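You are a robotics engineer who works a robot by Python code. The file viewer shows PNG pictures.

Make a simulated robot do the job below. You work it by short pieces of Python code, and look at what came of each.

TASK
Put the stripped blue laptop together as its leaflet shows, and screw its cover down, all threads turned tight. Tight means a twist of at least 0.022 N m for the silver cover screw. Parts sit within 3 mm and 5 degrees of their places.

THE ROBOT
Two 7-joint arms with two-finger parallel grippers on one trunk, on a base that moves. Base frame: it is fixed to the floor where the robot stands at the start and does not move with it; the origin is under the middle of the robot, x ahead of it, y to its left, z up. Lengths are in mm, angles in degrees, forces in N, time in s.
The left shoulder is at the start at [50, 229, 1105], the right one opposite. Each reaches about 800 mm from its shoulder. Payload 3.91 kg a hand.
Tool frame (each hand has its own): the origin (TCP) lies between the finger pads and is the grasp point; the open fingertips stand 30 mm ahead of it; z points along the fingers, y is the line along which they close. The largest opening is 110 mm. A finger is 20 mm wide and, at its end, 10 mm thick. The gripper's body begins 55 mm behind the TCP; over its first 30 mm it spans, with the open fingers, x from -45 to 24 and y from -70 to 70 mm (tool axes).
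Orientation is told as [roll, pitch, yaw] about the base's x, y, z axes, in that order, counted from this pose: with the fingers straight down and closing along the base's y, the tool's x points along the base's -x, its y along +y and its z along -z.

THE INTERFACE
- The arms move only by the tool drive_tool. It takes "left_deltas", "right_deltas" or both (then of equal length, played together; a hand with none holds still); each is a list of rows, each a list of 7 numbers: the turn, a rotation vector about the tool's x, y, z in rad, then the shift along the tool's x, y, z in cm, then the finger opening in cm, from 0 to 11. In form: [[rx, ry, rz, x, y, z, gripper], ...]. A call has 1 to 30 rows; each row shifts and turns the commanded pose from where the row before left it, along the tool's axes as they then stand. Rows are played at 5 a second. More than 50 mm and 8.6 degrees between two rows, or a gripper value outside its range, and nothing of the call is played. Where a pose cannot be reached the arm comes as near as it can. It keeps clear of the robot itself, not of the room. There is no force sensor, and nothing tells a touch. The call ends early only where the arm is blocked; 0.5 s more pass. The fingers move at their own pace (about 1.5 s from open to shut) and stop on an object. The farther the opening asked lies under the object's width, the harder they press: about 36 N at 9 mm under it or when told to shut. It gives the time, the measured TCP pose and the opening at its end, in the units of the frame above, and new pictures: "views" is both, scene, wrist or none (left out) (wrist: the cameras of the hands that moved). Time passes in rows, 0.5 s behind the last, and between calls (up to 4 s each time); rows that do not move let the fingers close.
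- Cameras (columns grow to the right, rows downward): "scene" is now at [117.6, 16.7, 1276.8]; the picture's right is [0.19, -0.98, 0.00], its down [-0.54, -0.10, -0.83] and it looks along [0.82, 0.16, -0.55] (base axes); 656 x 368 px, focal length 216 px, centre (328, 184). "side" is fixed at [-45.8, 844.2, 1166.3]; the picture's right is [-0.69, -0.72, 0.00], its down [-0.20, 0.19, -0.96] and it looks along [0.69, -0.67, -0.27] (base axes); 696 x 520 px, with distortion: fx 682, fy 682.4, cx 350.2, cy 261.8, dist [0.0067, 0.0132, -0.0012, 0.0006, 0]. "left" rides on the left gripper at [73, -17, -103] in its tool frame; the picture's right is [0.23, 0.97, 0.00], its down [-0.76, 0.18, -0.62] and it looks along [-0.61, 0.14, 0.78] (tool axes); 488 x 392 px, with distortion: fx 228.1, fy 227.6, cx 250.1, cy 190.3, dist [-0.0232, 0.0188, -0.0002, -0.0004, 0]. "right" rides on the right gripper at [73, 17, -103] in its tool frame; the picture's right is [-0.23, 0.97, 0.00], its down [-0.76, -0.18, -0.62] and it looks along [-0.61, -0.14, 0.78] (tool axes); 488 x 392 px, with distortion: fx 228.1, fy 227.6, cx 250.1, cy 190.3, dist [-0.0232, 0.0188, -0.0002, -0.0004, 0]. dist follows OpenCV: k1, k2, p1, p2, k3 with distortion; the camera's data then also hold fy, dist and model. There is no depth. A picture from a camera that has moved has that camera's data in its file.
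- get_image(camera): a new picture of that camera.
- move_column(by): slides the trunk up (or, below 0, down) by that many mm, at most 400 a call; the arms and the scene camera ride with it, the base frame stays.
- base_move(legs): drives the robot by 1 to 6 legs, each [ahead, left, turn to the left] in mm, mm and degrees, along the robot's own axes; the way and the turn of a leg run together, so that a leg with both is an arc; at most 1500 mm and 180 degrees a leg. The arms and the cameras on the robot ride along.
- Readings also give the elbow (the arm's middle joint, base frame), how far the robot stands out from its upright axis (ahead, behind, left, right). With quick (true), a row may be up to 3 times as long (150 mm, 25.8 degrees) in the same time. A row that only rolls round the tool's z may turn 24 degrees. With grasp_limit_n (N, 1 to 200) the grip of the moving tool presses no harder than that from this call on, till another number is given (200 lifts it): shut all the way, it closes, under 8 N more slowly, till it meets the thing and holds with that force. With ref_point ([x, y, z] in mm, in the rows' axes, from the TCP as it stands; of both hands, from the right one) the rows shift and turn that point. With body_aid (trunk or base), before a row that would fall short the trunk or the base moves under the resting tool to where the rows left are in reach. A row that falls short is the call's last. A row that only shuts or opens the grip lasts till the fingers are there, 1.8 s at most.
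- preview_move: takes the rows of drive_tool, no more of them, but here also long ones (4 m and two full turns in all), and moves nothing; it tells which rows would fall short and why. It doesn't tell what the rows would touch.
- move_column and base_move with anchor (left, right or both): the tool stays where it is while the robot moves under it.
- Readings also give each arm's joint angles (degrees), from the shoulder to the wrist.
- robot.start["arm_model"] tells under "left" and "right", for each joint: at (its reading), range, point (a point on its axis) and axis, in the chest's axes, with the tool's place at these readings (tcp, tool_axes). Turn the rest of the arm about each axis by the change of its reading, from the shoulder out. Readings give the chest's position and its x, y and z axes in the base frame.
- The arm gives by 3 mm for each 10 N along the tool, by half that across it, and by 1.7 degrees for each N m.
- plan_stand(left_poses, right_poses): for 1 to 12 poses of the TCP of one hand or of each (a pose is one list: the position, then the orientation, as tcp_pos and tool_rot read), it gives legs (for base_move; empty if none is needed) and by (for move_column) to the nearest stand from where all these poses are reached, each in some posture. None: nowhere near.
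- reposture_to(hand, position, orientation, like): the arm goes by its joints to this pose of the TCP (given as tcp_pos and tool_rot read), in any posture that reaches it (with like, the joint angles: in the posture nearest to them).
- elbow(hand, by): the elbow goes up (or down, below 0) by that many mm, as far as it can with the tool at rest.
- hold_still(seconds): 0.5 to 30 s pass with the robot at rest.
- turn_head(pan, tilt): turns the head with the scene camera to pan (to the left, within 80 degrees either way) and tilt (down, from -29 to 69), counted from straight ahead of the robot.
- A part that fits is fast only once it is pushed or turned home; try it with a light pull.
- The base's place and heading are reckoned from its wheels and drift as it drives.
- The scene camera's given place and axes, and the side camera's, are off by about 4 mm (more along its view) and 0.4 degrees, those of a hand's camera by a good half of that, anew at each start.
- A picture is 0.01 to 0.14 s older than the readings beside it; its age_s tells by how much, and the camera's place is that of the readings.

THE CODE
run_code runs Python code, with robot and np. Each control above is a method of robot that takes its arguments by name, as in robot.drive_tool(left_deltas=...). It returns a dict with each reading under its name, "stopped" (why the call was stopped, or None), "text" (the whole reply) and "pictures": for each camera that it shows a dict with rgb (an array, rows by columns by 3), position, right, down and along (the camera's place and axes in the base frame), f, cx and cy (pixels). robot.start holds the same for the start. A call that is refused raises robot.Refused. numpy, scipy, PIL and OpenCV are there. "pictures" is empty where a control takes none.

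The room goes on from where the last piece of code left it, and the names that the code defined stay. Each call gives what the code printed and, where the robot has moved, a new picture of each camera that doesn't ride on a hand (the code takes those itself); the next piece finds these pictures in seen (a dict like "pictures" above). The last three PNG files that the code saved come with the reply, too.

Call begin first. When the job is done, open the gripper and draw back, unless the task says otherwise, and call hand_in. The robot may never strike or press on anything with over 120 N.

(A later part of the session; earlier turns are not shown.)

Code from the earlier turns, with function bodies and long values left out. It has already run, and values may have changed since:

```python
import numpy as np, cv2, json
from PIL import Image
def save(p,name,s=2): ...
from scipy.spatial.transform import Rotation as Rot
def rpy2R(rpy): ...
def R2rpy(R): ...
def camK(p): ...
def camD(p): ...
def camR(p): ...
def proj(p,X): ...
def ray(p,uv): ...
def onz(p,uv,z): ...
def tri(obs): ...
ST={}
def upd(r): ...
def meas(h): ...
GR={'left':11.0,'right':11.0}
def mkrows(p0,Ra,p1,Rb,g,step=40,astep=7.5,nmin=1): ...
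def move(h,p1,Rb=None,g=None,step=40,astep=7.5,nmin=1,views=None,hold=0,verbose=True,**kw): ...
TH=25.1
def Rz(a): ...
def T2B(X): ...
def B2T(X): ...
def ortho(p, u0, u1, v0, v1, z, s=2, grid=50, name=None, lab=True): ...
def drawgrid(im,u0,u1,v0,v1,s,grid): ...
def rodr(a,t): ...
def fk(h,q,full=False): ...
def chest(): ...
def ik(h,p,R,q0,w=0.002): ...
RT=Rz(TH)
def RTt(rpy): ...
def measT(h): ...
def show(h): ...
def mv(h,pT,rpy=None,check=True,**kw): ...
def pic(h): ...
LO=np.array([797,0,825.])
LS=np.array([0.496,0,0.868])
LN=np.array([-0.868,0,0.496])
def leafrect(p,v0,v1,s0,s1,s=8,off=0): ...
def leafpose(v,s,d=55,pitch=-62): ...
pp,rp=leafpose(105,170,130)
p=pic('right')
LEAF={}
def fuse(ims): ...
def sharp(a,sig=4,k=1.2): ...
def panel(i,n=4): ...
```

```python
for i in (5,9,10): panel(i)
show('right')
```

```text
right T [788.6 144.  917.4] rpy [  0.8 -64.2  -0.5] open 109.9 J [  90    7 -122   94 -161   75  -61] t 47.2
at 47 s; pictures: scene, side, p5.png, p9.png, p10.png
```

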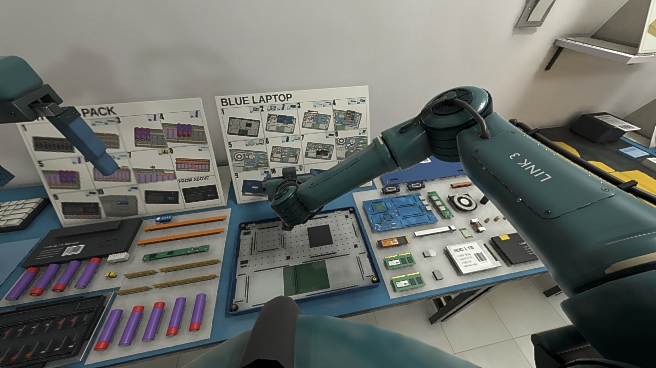

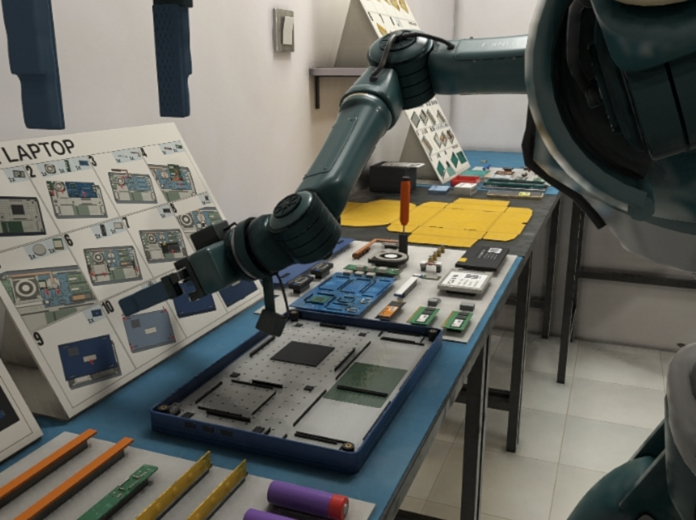

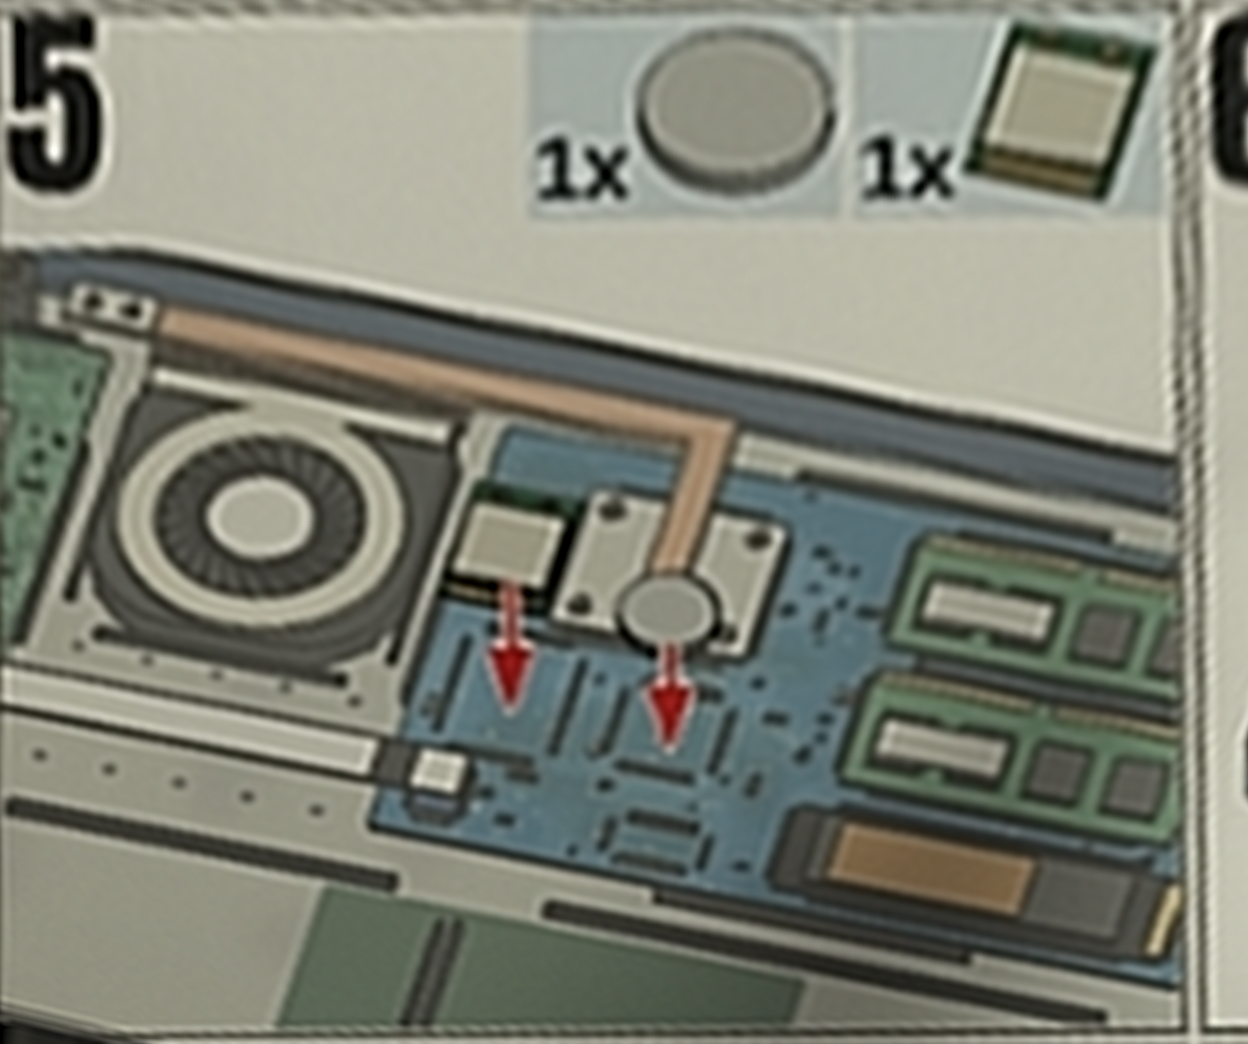

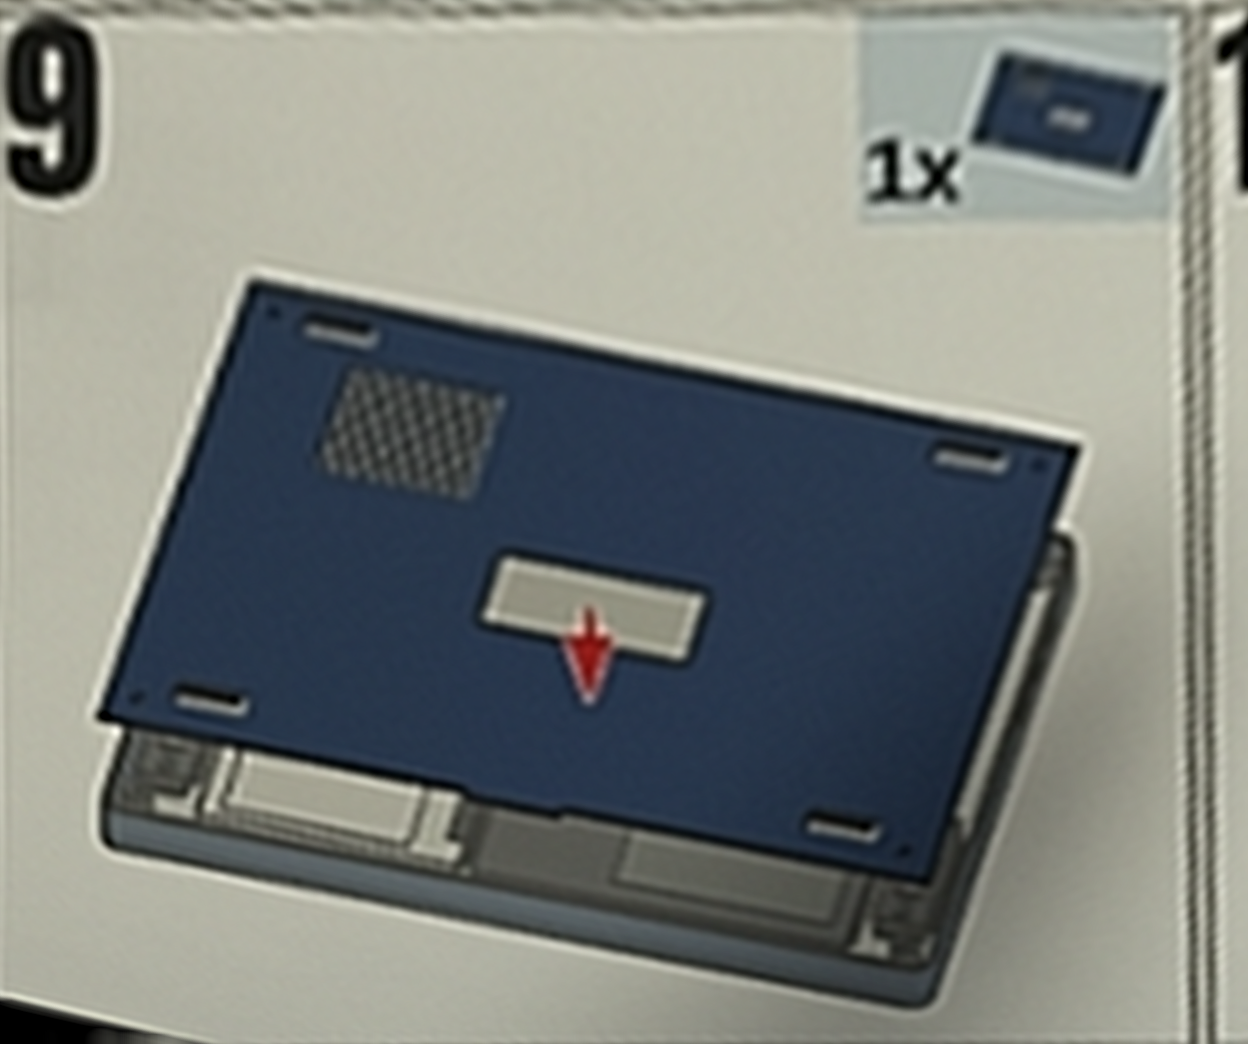

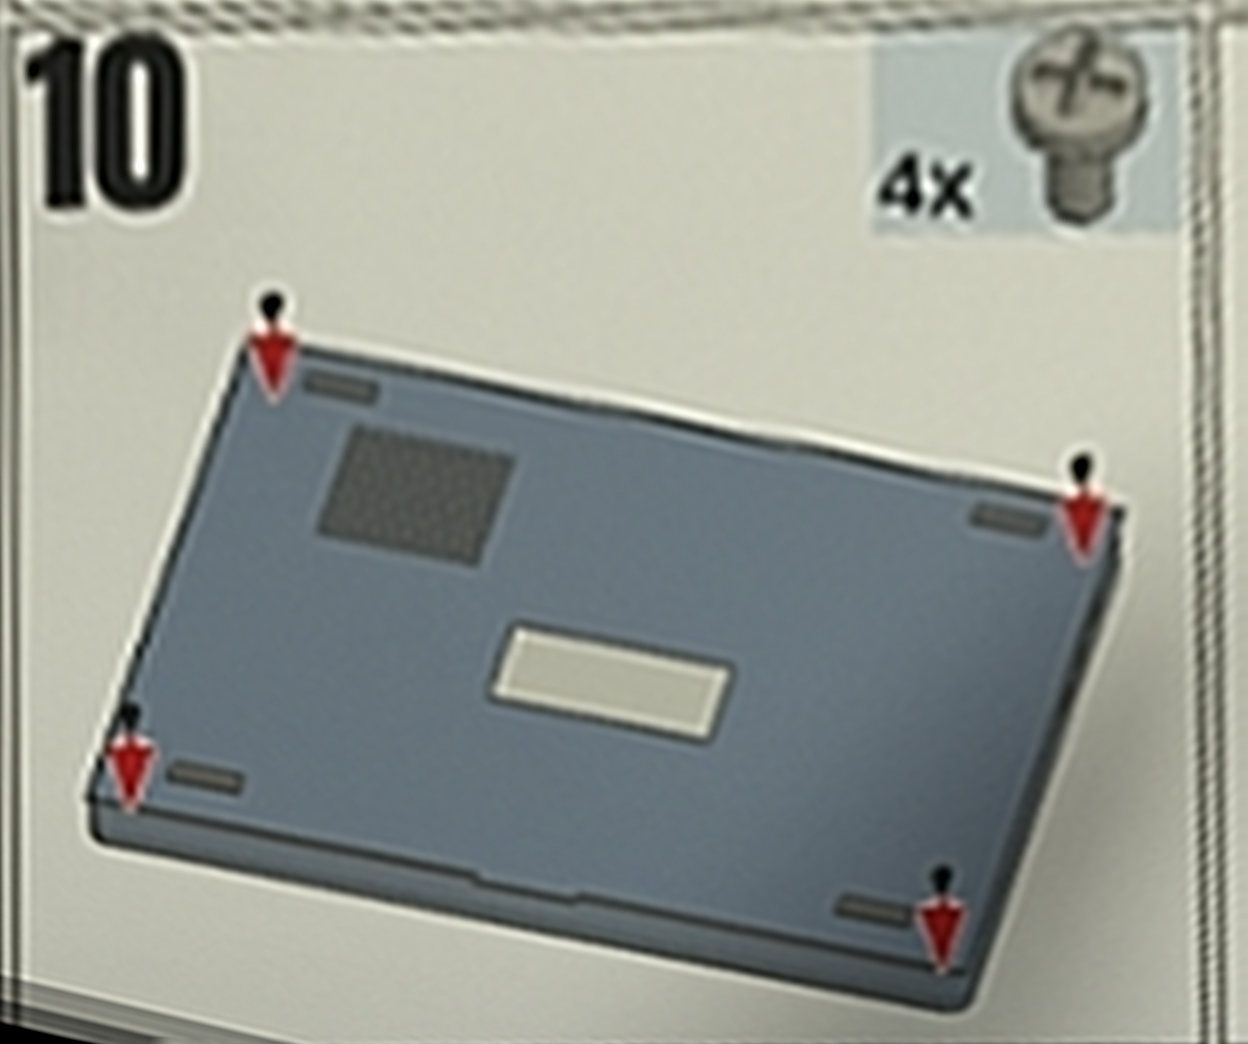

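```python
for i in (11,12): panel(i,3)
mv('right',[720,0,1020],[0,-45,0])
mv('right',[660,100,1000],[0,0,0])
for k in range(3):
    r=upd(robot.drive_tool(right_deltas=[[0,0,0,0,0,0,11]])); show('right'); print(ST['chest position'])
r=upd(robot.hold_still(seconds=2)); show('right'); print(ST['chest position'])
for k in range(3):
    r=upd(robot.drive_tool(right_deltas=[[0,0,0,0.05,0,0,11]])); show('right')
save(pic('right')['rgb'][::-1,::-1],'r.png',3)
```

```text
Traceback (most recent call last):
  File "code14", line 2, in <module>
    for i in (11,12): panel(i,3)
                      ~~~~~^^^^^
  File "code11", line 20, in panel
    mv('right',pp,rp,hold=1,verbose=False); ps.append(pic('right'))
    ~~^^^^^^^^^^^^^^^^^^^^^^^^^^^^^^^^^^^^
  File "code10", line 13, in mv
    if not t.startswith('every'): raise RuntimeError(t)
                                  ^^^^^^^^^^^^^^^^^^^^^
RuntimeError: right hand would fall short: row 1, 2 (row 1: joint 3, 5 at its end (1 is at the shoulder); short by 26.0 mm and 1.0 degrees; another posture of the arm reaches the last pose; with body_aid the robot looks for a place from which the rows are in reach)
at 50 s; pictures: scene, side, p11.png
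```

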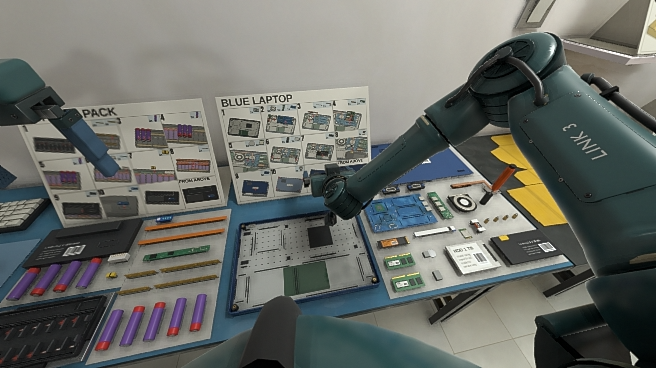

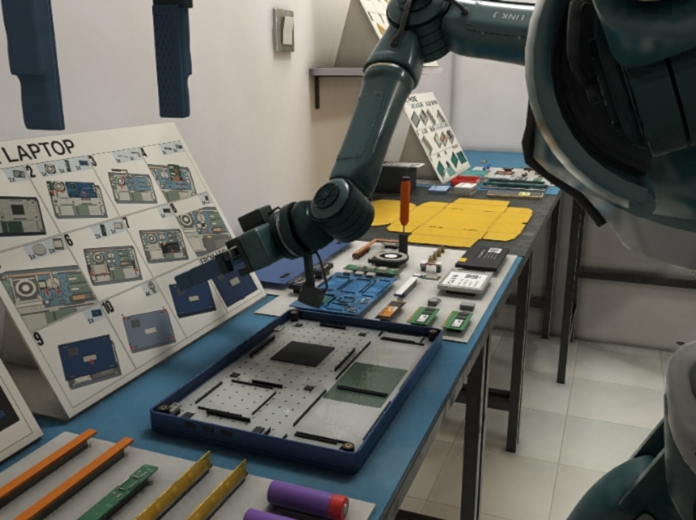

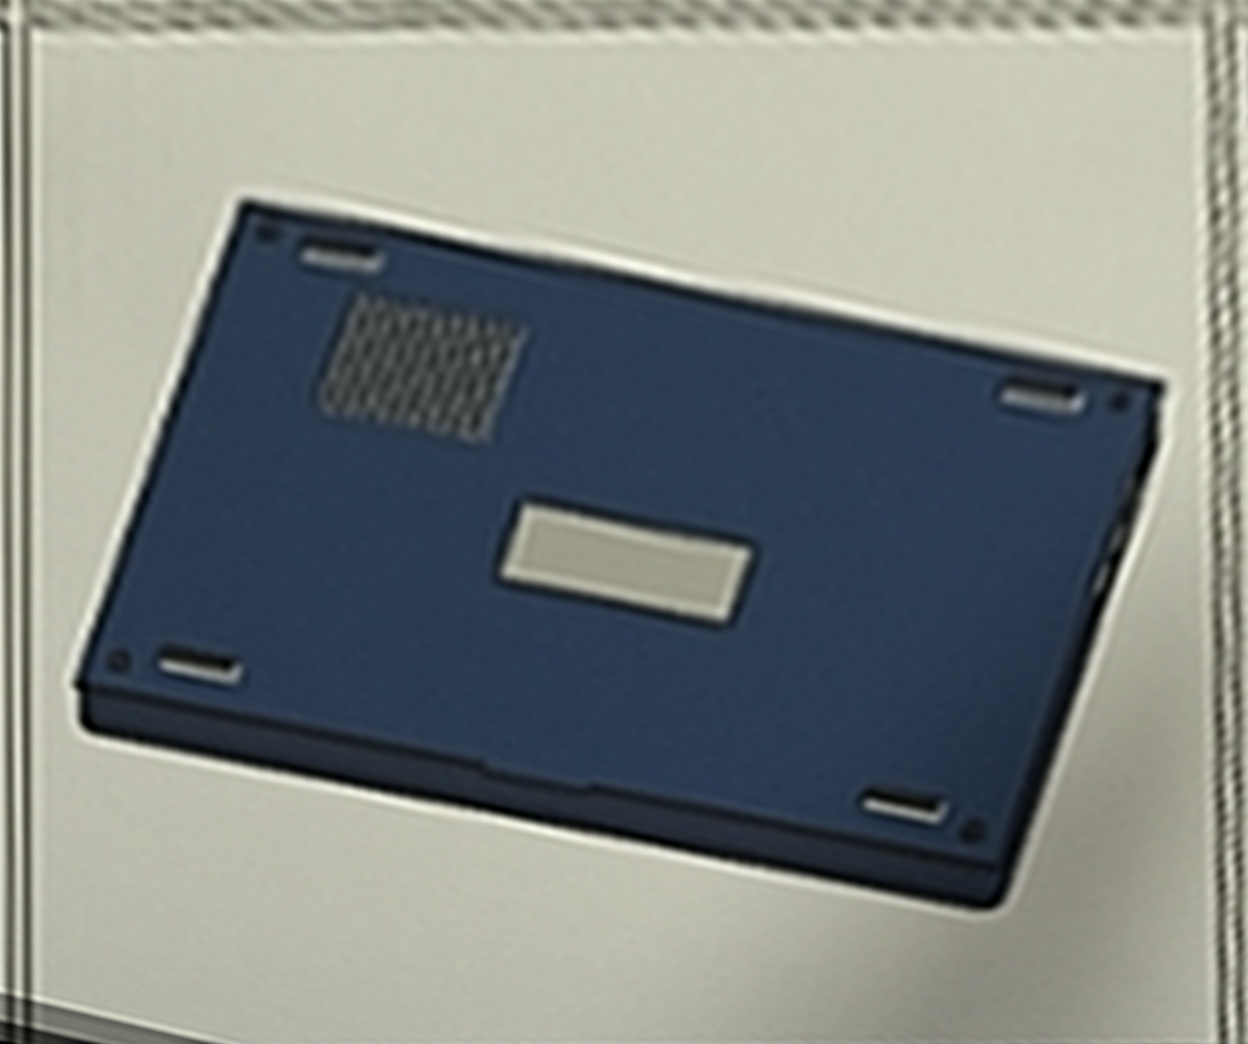

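```python
mv('right',[740,60,1020],[0,-45,0])
mv('right',[660,100,1000],[0,0,0])
for k in range(3):
    r=upd(robot.drive_tool(right_deltas=[[0,0,0,0,0,0,11]])); show('right'); print(ST['chest position'])
r=upd(robot.hold_still(seconds=2)); show('right'); print(ST['chest position'])
for k in range(3):
    r=upd(robot.drive_tool(right_deltas=[[0,0,0,0.05,0,0,11]])); show('right')
save(pic('right')['rgb'][::-1,::-1],'r.png',3)
```

```text
right T [ 740.    60.7 1021.4] rpy [  0.1 -44.7   0. ] open 109.9 J [ 120   23 -125  116 -123   62  -74] t 50.6
right T [658.6  99.6 998. ] rpy [-0.2 -0.1 -0.2] open 109.9 J [ 112   18 -113  100  -71   73 -106] t 52.1
right T [658.8  99.7 997.9] rpy [-0.2 -0.2 -0.2] open 109.9 J [ 112   18 -113  100  -71   73 -106] t 52.4
[150.0, 223.6, 1164.3]
right T [658.9  99.6 997.9] rpy [-0.2 -0.2 -0.2] open 109.9 J [ 112   18 -113  100  -71   73 -106] t 52.7
[150.0, 223.6, 1164.3]
right T [658.9  99.6 998. ] rpy [-0.2 -0.3 -0.2] open 109.9 J [ 112   18 -113  100  -71   72 -106] t 53.0
[150.0, 223.6, 1164.3]
right T [659.   99.6 998. ] rpy [-0.2 -0.3 -0.2] open 109.9 J [ 112   18 -113  100  -71   72 -106] t 55.0
[150.0, 223.6, 1164.3]
right T [659.   99.6 998. ] rpy [-0.2 -0.3 -0.2] open 109.9 J [ 112   18 -113  100  -71   72 -106] t 55.3
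right T [657.5 100.8 997.4] rpy [-0.2 -0.3 -0.2] open 109.9 J [ 112   18 -113  100  -71   72 -106] t 55.8
right T [657.6 100.9 997.5] rpy [-0.2 -0.3 -0.2] open 109.9 J [ 112   18 -113  100  -71   72 -106] t 56.1
at 56 s; pictures: scene, side, r.png
```

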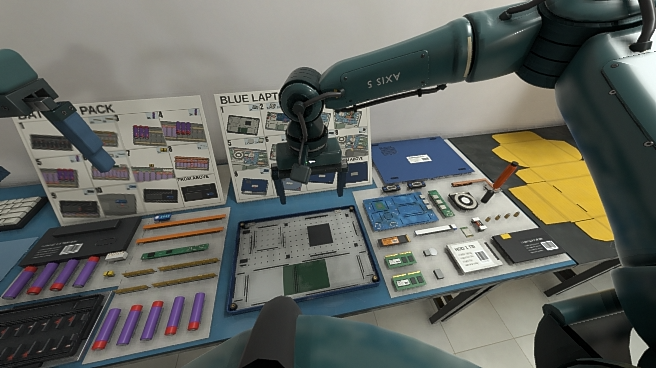

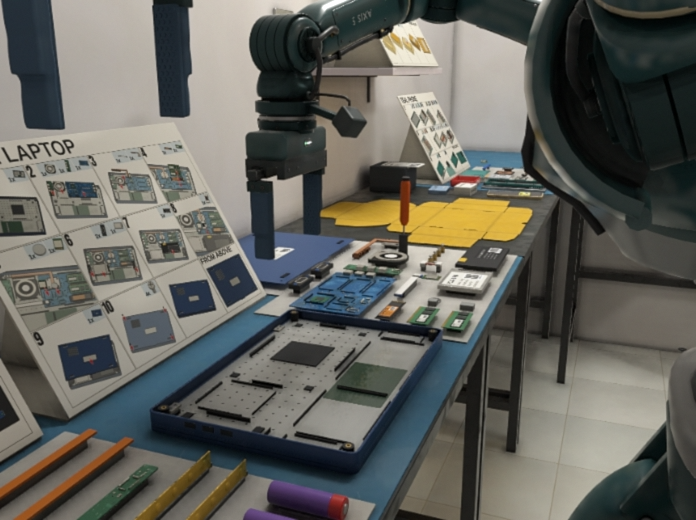

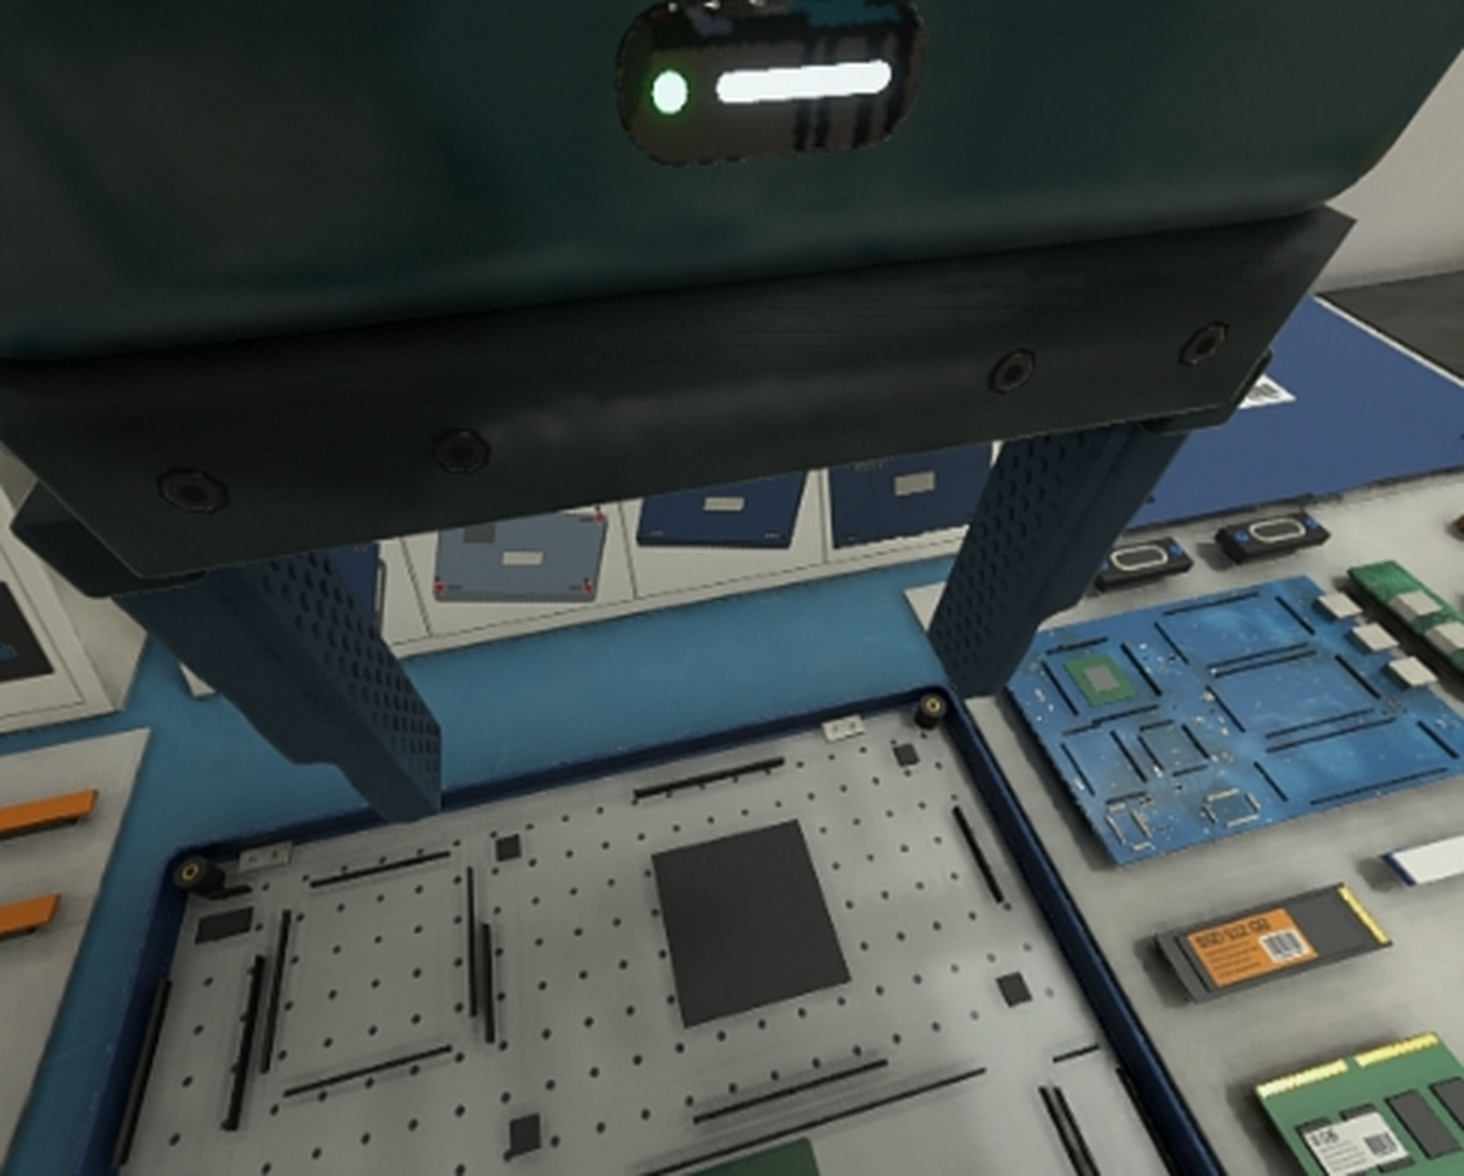

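```python
def gray(p): return cv2.cvtColor(p['rgb'] if isinstance(p,dict) else p,cv2.COLOR_RGB2GRAY).astype(np.float32)
def shift_est(pa,pb,box=(590,710,0,250),z=830):
    q=dict(pa); q['rgb']=pb['rgb']
    A=gray(ortho(pa,*box,z,3,0)); B=gray(ortho(q,*box,z,3,0))
    M=np.eye(2,3,dtype=np.float32)
    cv2.findTransformECC(A,B,M,cv2.MOTION_AFFINE,(3,100,1e-6),None,5)
    c=np.array([A.shape[1]/2,A.shape[0]/2]); d=(M@np.r_[c,1]-c)/3
    return np.array([d[1],d[0],(1/np.sqrt(np.linalg.det(M[:,:2]))-1)*270,np.degrees(M[1,0]-M[0,1])/2])
pa=pic('right'); p00=measT('right')[0]; cum=np.zeros(3)
for d in [(0.5,0,0)]*4+[(-0.5,0,0)]*4+[(0,1,0)]*3+[(0,-1,0)]*3+[(0,0,1)]*2+[(0,0,-2)]+[(0,0,0)]:
    r=upd(robot.drive_tool(right_deltas=[[0,0,0,-d[0]/10,d[1]/10,-d[2]/10,11],[0,0,0,0,0,0,11]])); cum+=d
    pb=pic('right')
    print('cmd',cum,'read',measT('right')[0]-p00,measT('right')[1],'img',shift_est(pa,pb),'cam',B2T(pb['position']-pa['position']),ST['time'])
```

```text
cmd [0.5 0.  0. ] read [ 0.09 -0.04  0.  ] [-0.2 -0.3 -0.2] img [ 0.09 -0.04  0.13 -0.02] cam [ 0.09 -0.04  0.  ] 56.6
cmd [1. 0. 0.] read [ 0.05 -0.13  0.  ] [-0.2 -0.3 -0.2] img [ 0.05 -0.05  0.08 -0.02] cam [ 0.09 -0.04  0.  ] 57.1
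cmd [1.5 0.  0. ] read [ 1.19 -1.22  1.3 ] [-0.2 -0.3 -0.2] img [ 1.08 -0.23  0.77 -0.04] cam [ 2.19 -0.03  0.2 ] 57.6
cmd [2. 0. 0.] read [ 1.1  -1.18  1.3 ] [-0.2 -0.3 -0.2] img [ 0.9  -0.2   0.59 -0.03] cam [ 2.06 -0.08  0.2 ] 58.1
cmd [1.5 0.  0. ] read [ 1.01 -1.14  1.3 ] [-0.2 -0.3 -0.2] img [ 0.9  -0.21  0.59 -0.02] cam [ 2.06 -0.08  0.2 ] 58.6
cmd [1. 0. 0.] read [ 1.1  -1.18  1.3 ] [-0.2 -0.3 -0.2] img [ 0.92 -0.21  0.62 -0.02] cam [ 2.06 -0.08  0.2 ] 59.1
cmd [0.5 0.  0. ] read [ 1.1  -1.18  1.3 ] [-0.2 -0.3 -0.2] img [ 0.94 -0.21  0.63 -0.02] cam [ 2.06 -0.08  0.2 ] 59.6
cmd [0. 0. 0.] read [-0.53 -0.42 -0.9 ] [-0.2 -0.3 -0.2] img [-0.11 -0.03 -0.12  0.01] cam [-0.5   0.35  1.1 ] 60.1
cmd [0. 1. 0.] read [0.13 0.27 0.9 ] [-0.1 -0.3 -0.2] img [ 0.3   0.99  0.17 -0.03] cam [0.44 0.46 0.7 ] 60.6
cmd [0. 2. 0.] read [ 0.41  1.35 -0.4 ] [-0.2 -0.3 -0.2] img [ 0.52  1.97  0.17 -0.02] cam [-0.11  2.37  0.4 ] 61.1
cmd [0. 3. 0.] read [ 1.47  1.96 -0.2 ] [-0.2 -0.3 -0.2] img [ 0.72  2.92  0.16 -0.01] cam [ 1.67  3.08 -0.4 ] 61.6
cmd [0. 2. 0.] read [-0.46  0.66  1.5 ] [-0.1 -0.3 -0.2] img [ 0.34  2.06 -0.06 -0.01] cam [ 1.54  2.59 -0.4 ] 62.1
cmd [0. 1. 0.] read [-0.54  1.69  0.3 ] [-0.1 -0.3 -0.2] img [ 0.14  0.95 -0.02  0.  ] cam [-0.6   0.61  0.7 ] 62.7
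cmd [0. 0. 0.] read [-0.44  1.64  0.4 ] [-0.2 -0.3 -0.2] img [ 0.26  0.91  0.13 -0.01] cam [-0.51  0.57  0.8 ] 63.2
cmd [0. 0. 1.] read [ 0.42 -0.53  1.8 ] [-0.2 -0.3 -0.2] img [0.45 1.03 1.06 0.01] cam [0.72 1.54 1.2 ] 63.7
cmd [0. 0. 2.] read [-0.22 -0.23  1.9 ] [-0.1 -0.3 -0.2] img [ 0.76  1.11  2.22 -0.01] cam [0.25 0.54 2.  ] 64.2
cmd [0. 0. 0.] read [0.48 0.55 0.5 ] [-0.2 -0.3 -0.2] img [ 0.41  0.86  0.34 -0.03] cam [ 0.98 -0.02 -0.9 ] 64.7
cmd [0. 0. 0.] read [0.3  0.63 0.5 ] [-0.2 -0.3 -0.2] img [ 0.24  0.98  0.16 -0.  ] cam [ 0.8   0.07 -0.9 ] 65.2
at 65 s; pictures: scene, side
```

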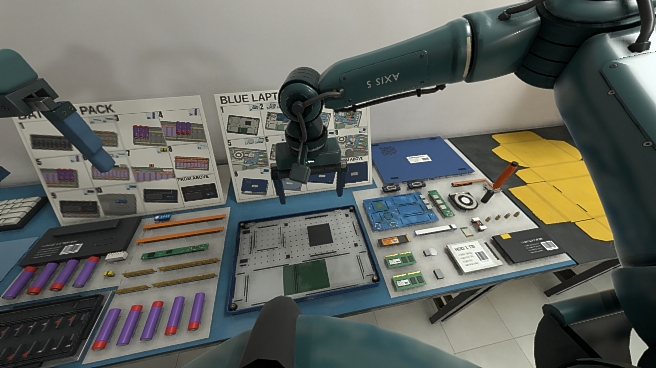

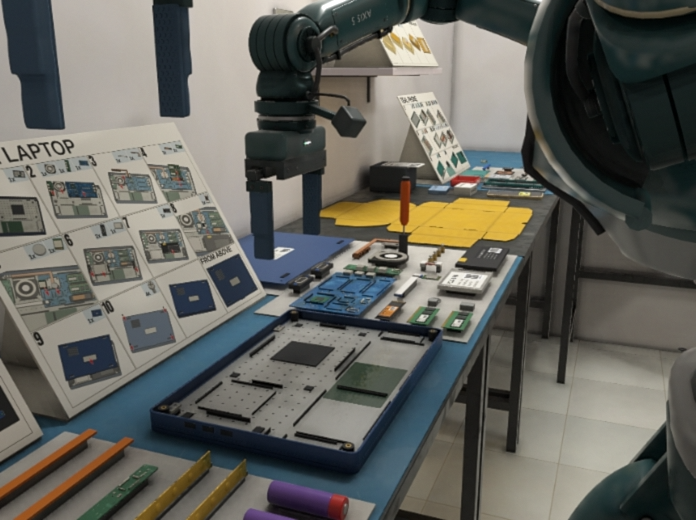

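```python
# commanded pose tracked in table axes
C={'right':[p00+np.array([.05,-.43,.34]),rpy2R([-.17,-.3,-.2])],'left':[measT('left')[0],rpy2R(measT('left')[1])]}
LOG=[]
def resync(h): C[h]=[measT(h)[0],rpy2R(measT(h)[1])]
def err(h):
    p,a=measT(h); return p-C[h][0],np.degrees(Rot.from_matrix(rpy2R(a)@C[h][1].T).as_rotvec())
def toR(h,rpy): return C[h][1] if rpy is None else (rpy2R(rpy) if np.ndim(rpy)==1 else np.array(rpy))
def path_rows(h,wps,step=40,astep=7.5):
    p,R=C[h]; rows=[]
    for w in wps:
        p1=np.array(w[0],float); R1=R if len(w)<2 or w[1] is None else toR(h,w[1])
        st=w[2] if len(w)>2 else step
        rv=Rot.from_matrix(R.T@R1).as_rotvec()
        rows+=mkrows(p,R,p1,R1,GR[h],st,astep); p,R=p1,R1
    return rows,p,R
def applyrows(h,rows):
    p,R=C[h]; p=p.copy()
    for r in rows:
        p=p+R@np.array(r[3:6])*10; R=R@Rot.from_rotvec(r[:3]).as_matrix()
    C[h]=[p,R]
def play(h,rows,check=True,**kw):
    r=None
    while rows:
        ch,rows=rows[:30],rows[30:]
        if check:
            t=robot.preview_move(**{h+'_deltas':ch})['text']
            if not t.startswith('every'): raise RuntimeError(t)
        r=upd(robot.drive_tool(**{h+'_deltas':ch},**kw)); applyrows(h,ch)
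        if r['stopped'] or 'short' in r['text']:
            print('STOPPED',r['stopped'],r['text'][:300]); raise RuntimeError('stopped')
    return r
def go(h,p=None,rpy=None,g=None,step=40,astep=7.5,hold=1,via=(),v=True,check=True,**kw):
    if g is not None: GR[h]=g/10
    if p is None: p=C[h][0]
    rows,_,_=path_rows(h,list(via)+[(p,rpy,step)],40,astep)
    r=play(h,rows+[[0,0,0,0,0,0,GR[h]]]*hold,check,**kw)
    e,a=err(h); LOG.append((h,C[h][0].copy(),C[h][1].copy(),e,a))
    if v: print(h[0],'cmd',C[h][0].round(1),R2rpy(C[h][1]).round(1),'err',e.round(1),a.round(2),'open',ST[h+'_opening'],'J',np.round(ST[h+'_joint angles']).astype(int),'t',ST['time'])
    return r
SH=[]
def shot(h='right'):
    p=pic(h); p['h']=h; p['tcp']=measT(h)[0]; p['R']=rpy2R(measT(h)[1]); p['cp']=C[h][0].copy(); p['cR']=C[h][1].copy()
    p['open']=ST[h+'_opening']; p['q']=list(ST[h+'_joint angles']); p['chest']=chest(); p['id']=len(SH); SH.append(p); return p
R_='right';L_='left'
for pp,rp in [([640,60,930],[0,10,0]),([640,200,930],[0,10,0]),([570,220,920],[0,15,0]),([570,70,920],[0,15,0]),([610,140,980],[0,10,-45]),
              ([610,0,930],[0,10,-90]),([650,130,930],[0,10,-90]),([580,230,930],[0,10,-90]),([600,150,970],[0,0,-135]),([600,200,930],[0,0,-180]),([600,60,930],[0,0,-180]),([540,130,940],[0,0,-180])]:
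    try: go(R_,pp,rp,hold=2); shot()
    except RuntimeError as e: print(pp,rp,e)
save(SH[0]['rgb'][::-1,::-1],'a.png',3);save(SH[-1]['rgb'],'b.png',3)
```

```text
r cmd [640.  60. 930.] [-0. 10.  0.] err [-2.   0.5 -0.2] [-0.1   0.1   0.02] open 109.9 J [ 104   24 -117  100  -70   71 -112] t 66.4
r cmd [640. 200. 930.] [ 0. 10. -0.] err [-0.8 -0.2  0.1] [-0.1   0.1   0.02] open 109.9 J [ 100    0 -112   81  -66   74 -107] t 67.7
r cmd [570. 220. 920.] [ 0. 15. -0.] err [ 0.3 -1.7  0.5] [-0.19  0.   -0.25] open 109.9 J [ 100   -2 -111   89  -63   70  -98] t 68.6
r cmd [570.  70. 920.] [ 0. 15. -0.] err [-0.2  0.1 -0.3] [-0.1  -0.1   0.03] open 109.9 J [ 104   24 -117  110  -69   69 -103] t 70.0
r cmd [610. 140. 980.] [  0.  10. -45.] err [ 0.5 -0.1  1. ] [-0.14  0.14  0.13] open 109.9 J [ 112   15 -115  103  -62   63  -60] t 71.9
r cmd [610.  -0. 930.] [ -0.  10. -90.] err [-0.8  0.8 -0.3] [0.1  0.1  0.12] open 109.9 J [ 113   42 -127  120  -81   54  -20] t 73.9
r cmd [650. 130. 930.] [ -0.  10. -90.] err [0.1 0.2 0.5] [-0.    0.2   0.13] open 109.9 J [ 106   18 -117  101  -75   56  -14] t 75.2
r cmd [580. 230. 930.] [ -0.  10. -90.] err [-1.1 -0.1 -0.5] [-0.3   0.1   0.22] open 109.9 J [ 106    0 -115  101  -78   54    4] t 76.5
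r cmd [600. 150. 970.] [   0.    0. -135.] err [-1.1 -0.5 -0.1] [-0.07 -0.07 -0.2 ] open 109.9 J [ 118    7 -119  106  -67   61   40] t 78.3
r cmd [600. 200. 930.] [  0.   0. 180.] err [-0.5 -0.3 -0.4] [-0.5 -0.1 -0. ] open 109.9 J [ 117   -6 -125   97  -62   53   85] t 80.0
r cmd [600.  60. 930.] [   0.    0. -180.] err [ 0.6 -0.8 -1. ] [ 0.   0.2 -0.2] open 109.9 J [ 120   18 -132  116  -73   51   81] t 81.6
r cmd [540. 130. 940.] [   0.    0. -180.] err [-0.5  1.8  0.5] [-0.1  0.2 -0.2] open 109.9 J [ 121    6 -124  119  -72   50   97] t 82.7
at 83 s; pictures: scene, side, a.png, b.png
```

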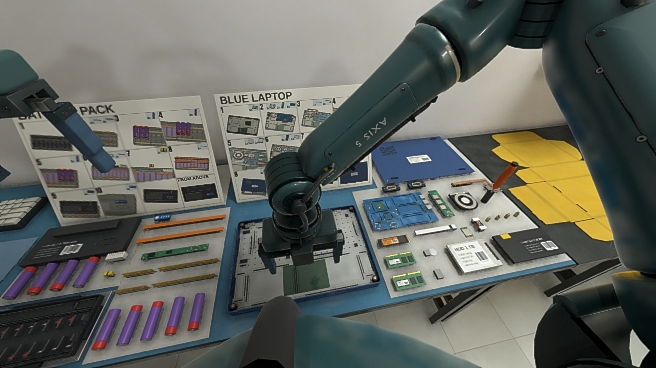

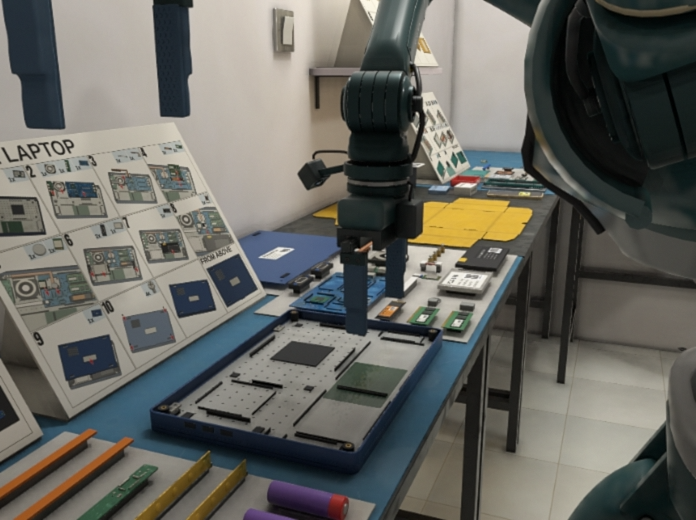

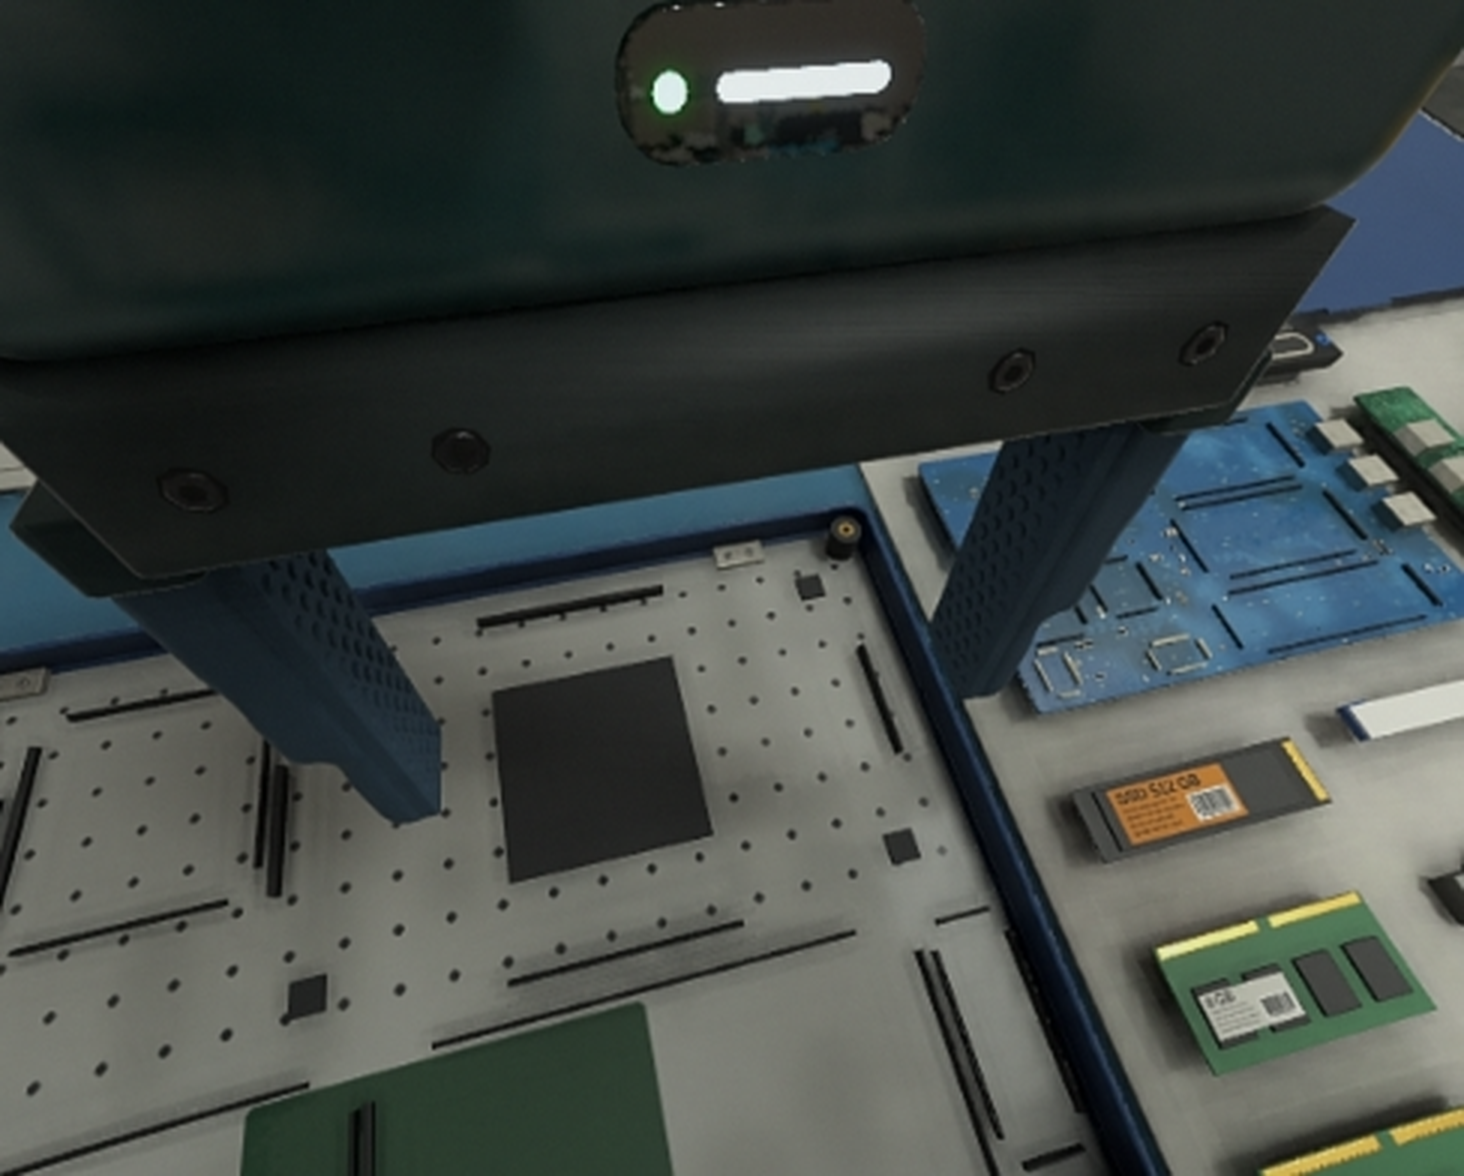

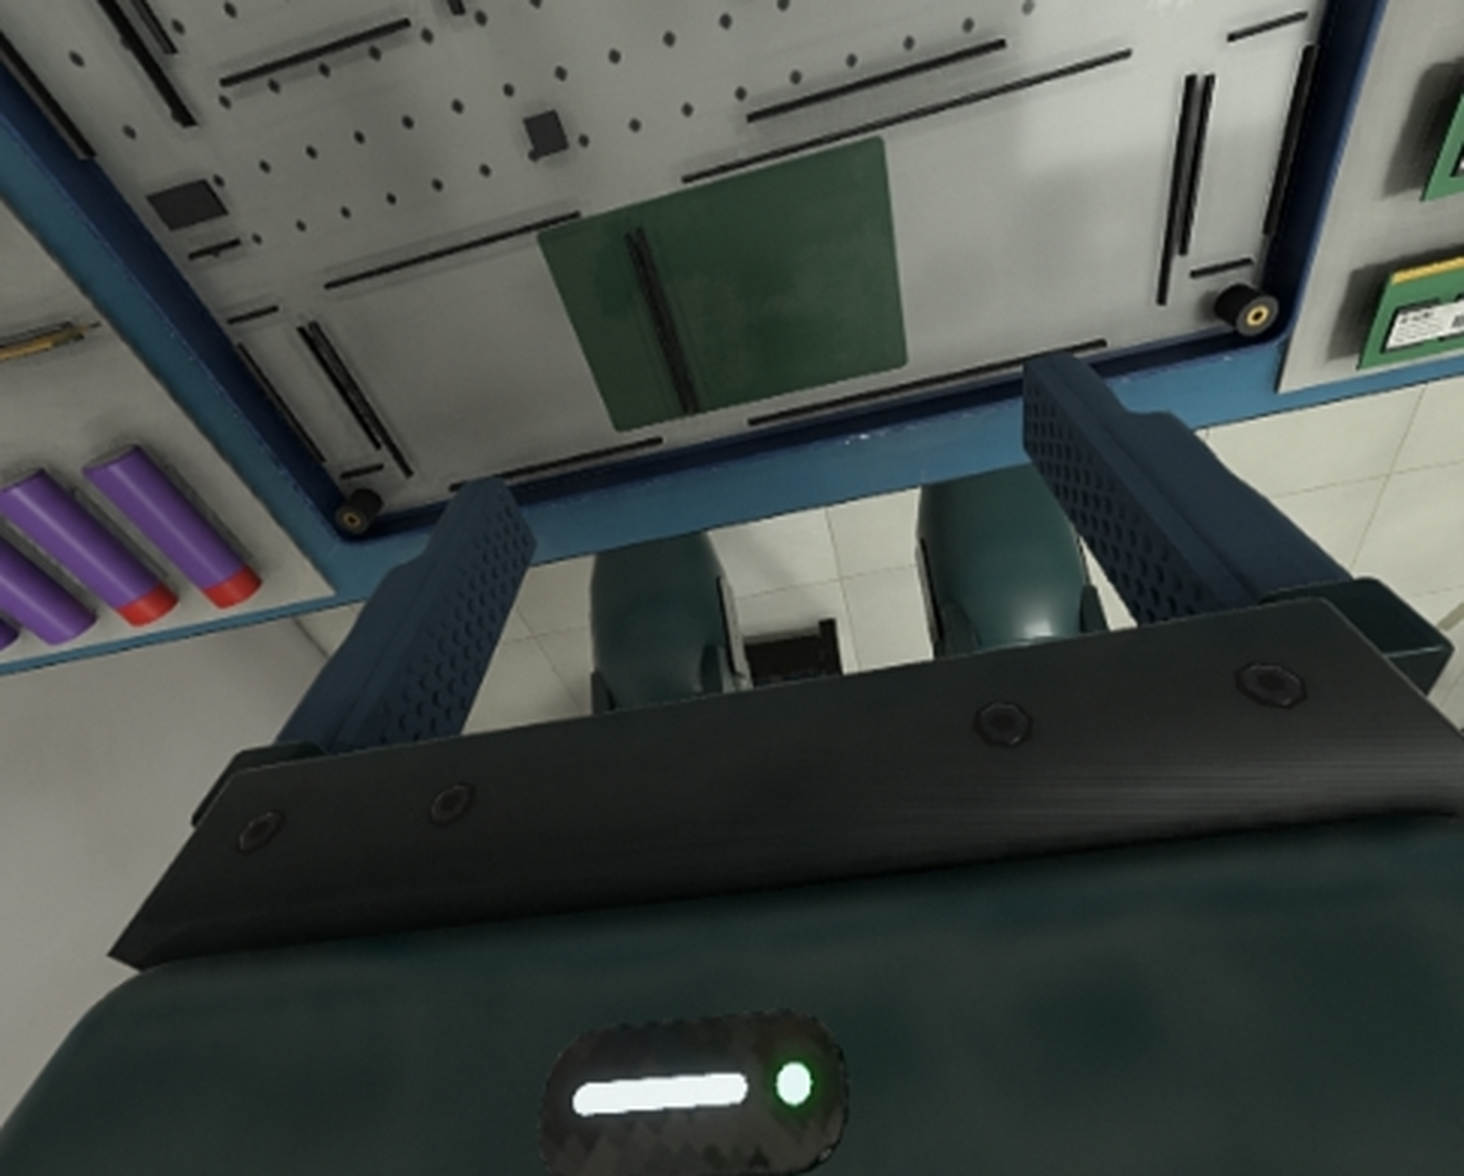

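```python
HE={}
Rs=[ (camR(p)@RT@p['R']) for p in SH]  # cam rows in tool axes
HE['right']=[np.mean([p['R'].T@(B2T(p['position'])-p['tcp']) for p in SH],0),Rot.from_matrix(Rs).mean().as_matrix()]
print(HE['right'], np.std([Rot.from_matrix(r@HE['right'][1].T).as_rotvec() for r in Rs],0)*57.3)
HE0={'right':[np.array([73,17,-103.]),HE['right'][1].copy()]}
def setcam(p,tp=None,tR=None):
    if tp is None: tp=.7*p['cp']+.3*p['tcp']
    if tR is None: tR=p['R']
    t,Rc=HE[p['h']]; p['pos']=tp+tR@t; p['Rc']=Rc@tR.T; p['tp']=np.array(tp); p['tR']=tR
    return p
def projc(p,c):
    x=c[:,0]/c[:,2]; y=c[:,1]/c[:,2]; k1,k2,p1,p2,k3=camD(p)
    r2=x*x+y*y; f=1+k1*r2+k2*r2*r2+k3*r2**3
    xd=x*f+2*p1*x*y+p2*(r2+2*x*x); yd=y*f+p1*(r2+2*y*y)+2*p2*x*y
    return np.stack([xd*p['f']+p['cx'],yd*p.get('fy',p['f'])+p['cy']],1)
def pj(p,X): return projc(p,(np.atleast_2d(np.array(X,float))-p['pos'])@p['Rc'].T)
def rays(p,uv):
    n=cv2.undistortPoints(np.array(uv,float).reshape(-1,1,2),camK(p),camD(p)).reshape(-1,2)
    d=np.c_[n,np.ones(len(n))]@p['Rc']; return d/np.linalg.norm(d,axis=1)[:,None]
def atz(p,uv,z):
    d=rays(p,uv); return p['pos']+d*((z-p['pos'][2])/d[:,2])[:,None]
def tri(obs):
    A=np.zeros((3,3));b=np.zeros(3)
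    for p,uv in obs:
        d=rays(p,uv)[0]; M=np.eye(3)-np.outer(d,d); A+=M; b+=M@p['pos']
    X=np.linalg.solve(A,b)
    return X,[np.round(pj(p,X)[0]-uv,1) for p,uv in obs]
def handmask(h):
    m=np.full((392,488),255,np.uint8)
    if h=='right':
        polys=[[(0,392),(0,330),(37,318),(62,278),(76,256),(95,246),(128,188),(139,184),(157,158),(168,157),(181,180),(158,243),(376,207),(338,150),(339,118),(357,115),(375,135),(392,135),(452,190),(468,192),(488,213),(488,392)]]
    cv2.fillPoly(m,[np.array(q,np.int32) for q in polys],0); return m
HM={'right':handmask('right')}
def orthoT(p,u0,u1,v0,v1,z,s=4,grid=0,name=None,mask=False,img=None):
    W=int(round((v1-v0)*s));H=int(round((u1-u0)*s))
    vv,uu=np.meshgrid(v1-(np.arange(W)+.5)/s,u1-(np.arange(H)+.5)/s)
    X=np.stack([uu.ravel(),vv.ravel(),np.full(uu.size,z)],1)
    c=(X-p['pos'])@p['Rc'].T; uv=projc(p,c).astype(np.float32); uv[(c[:,2]<1)|(np.hypot(c[:,0],c[:,1])>1.6*c[:,2])]=-100
    mx,my=uv[:,0].reshape(H,W),uv[:,1].reshape(H,W)
    im=cv2.remap(p['rgb'] if img is None else img,mx,my,cv2.INTER_CUBIC)
    if mask:
        m0=p.get('mask',HM.get(p.get('h'),np.full(p['rgb'].shape[:2],255,np.uint8)))
        return im,cv2.remap(cv2.erode(m0,np.ones((5,5),np.uint8),borderValue=0),mx,my,cv2.INTER_NEAREST)>0
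    if grid: im=drawgrid(im,u0,u1,v0,v1,s,grid)
    if name: Image.fromarray(im).save(name)
    return im
for p in SH: setcam(p)
def dots(p):
    g=gray(p); bg=cv2.medianBlur(g.astype(np.uint8),11).astype(np.float32); d=(bg-g)/np.maximum(bg,1)
    b=((d>0.2)&(bg>80)&(HM[p['h']]>0)).astype(np.uint8)
    n,lab,st,ce=cv2.connectedComponentsWithStats(b); out=[]
    for i in range(1,n):
        x,y,w,hh,a=st[i]
        if 2<=a<=40 and w<=8 and hh<=8 and x>3 and y>3 and x+w<484 and y+hh<388:
            sub=d[y-2:y+hh+2,x-2:x+w+2]; ring=np.r_[sub[0],sub[-1],sub[:,0],sub[:,-1]]
            if np.abs(ring).max()>0.1: continue
            ww=np.clip(sub-0.04,0,None); yy,xx=np.mgrid[y-2:y+hh+2,x-2:x+w+2]
            out.append([(xx*ww).sum()/ww.sum(),(yy*ww).sum()/ww.sum()])
    return np.array(out)
import matplotlib; matplotlib.use('Agg'); import matplotlib.pyplot as plt
plt.figure(figsize=(15,8))
for p in SH:
    p['dots']=dots(p); X=atz(p,p['dots'],829); plt.plot(X[:,1],X[:,0],'.',ms=4)
plt.xlim(320,-30);plt.ylim(560,730);plt.gca().set_aspect('equal');plt.grid();plt.tight_layout();plt.savefig('a.png')
```

```text
[array([  73.03,   17.15, -102.93]), array([[-0.23,  0.97,  0.  ],
       [-0.76, -0.18, -0.62],
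       [-0.61, -0.14,  0.78]])] [0.08 0.09 0.09]
Traceback (most recent call last):
  File "code18", line 61, in <module>
    import matplotlib; matplotlib.use('Agg'); import matplotlib.pyplot as plt
    ^^^^^^^^^^^^^^^^^
ModuleNotFoundError: No module named 'matplotlib'
at 83 s; pictures: none, as the robot has not moved
```

```python
im=np.zeros((180*4,350*4,3),np.uint8); rng=np.random.default_rng(0)
for p in SH:
    p['dots']=dots(p); X=atz(p,p['dots'],829); col=tuple(int(c) for c in rng.integers(90,255,3))
    for x in X: cv2.circle(im,(int((320-x[1])*4),int((730-x[0])*4)),1,col,-1)
Image.fromarray(drawgrid(im,550,730,-30,320,4,50)).save('a.png')
print([len(p['dots']) for p in SH])
```

```text
[85, 89, 38, 38, 96, 35, 66, 38, 67, 55, 79, 26]
at 83 s; pictures: a.png
```

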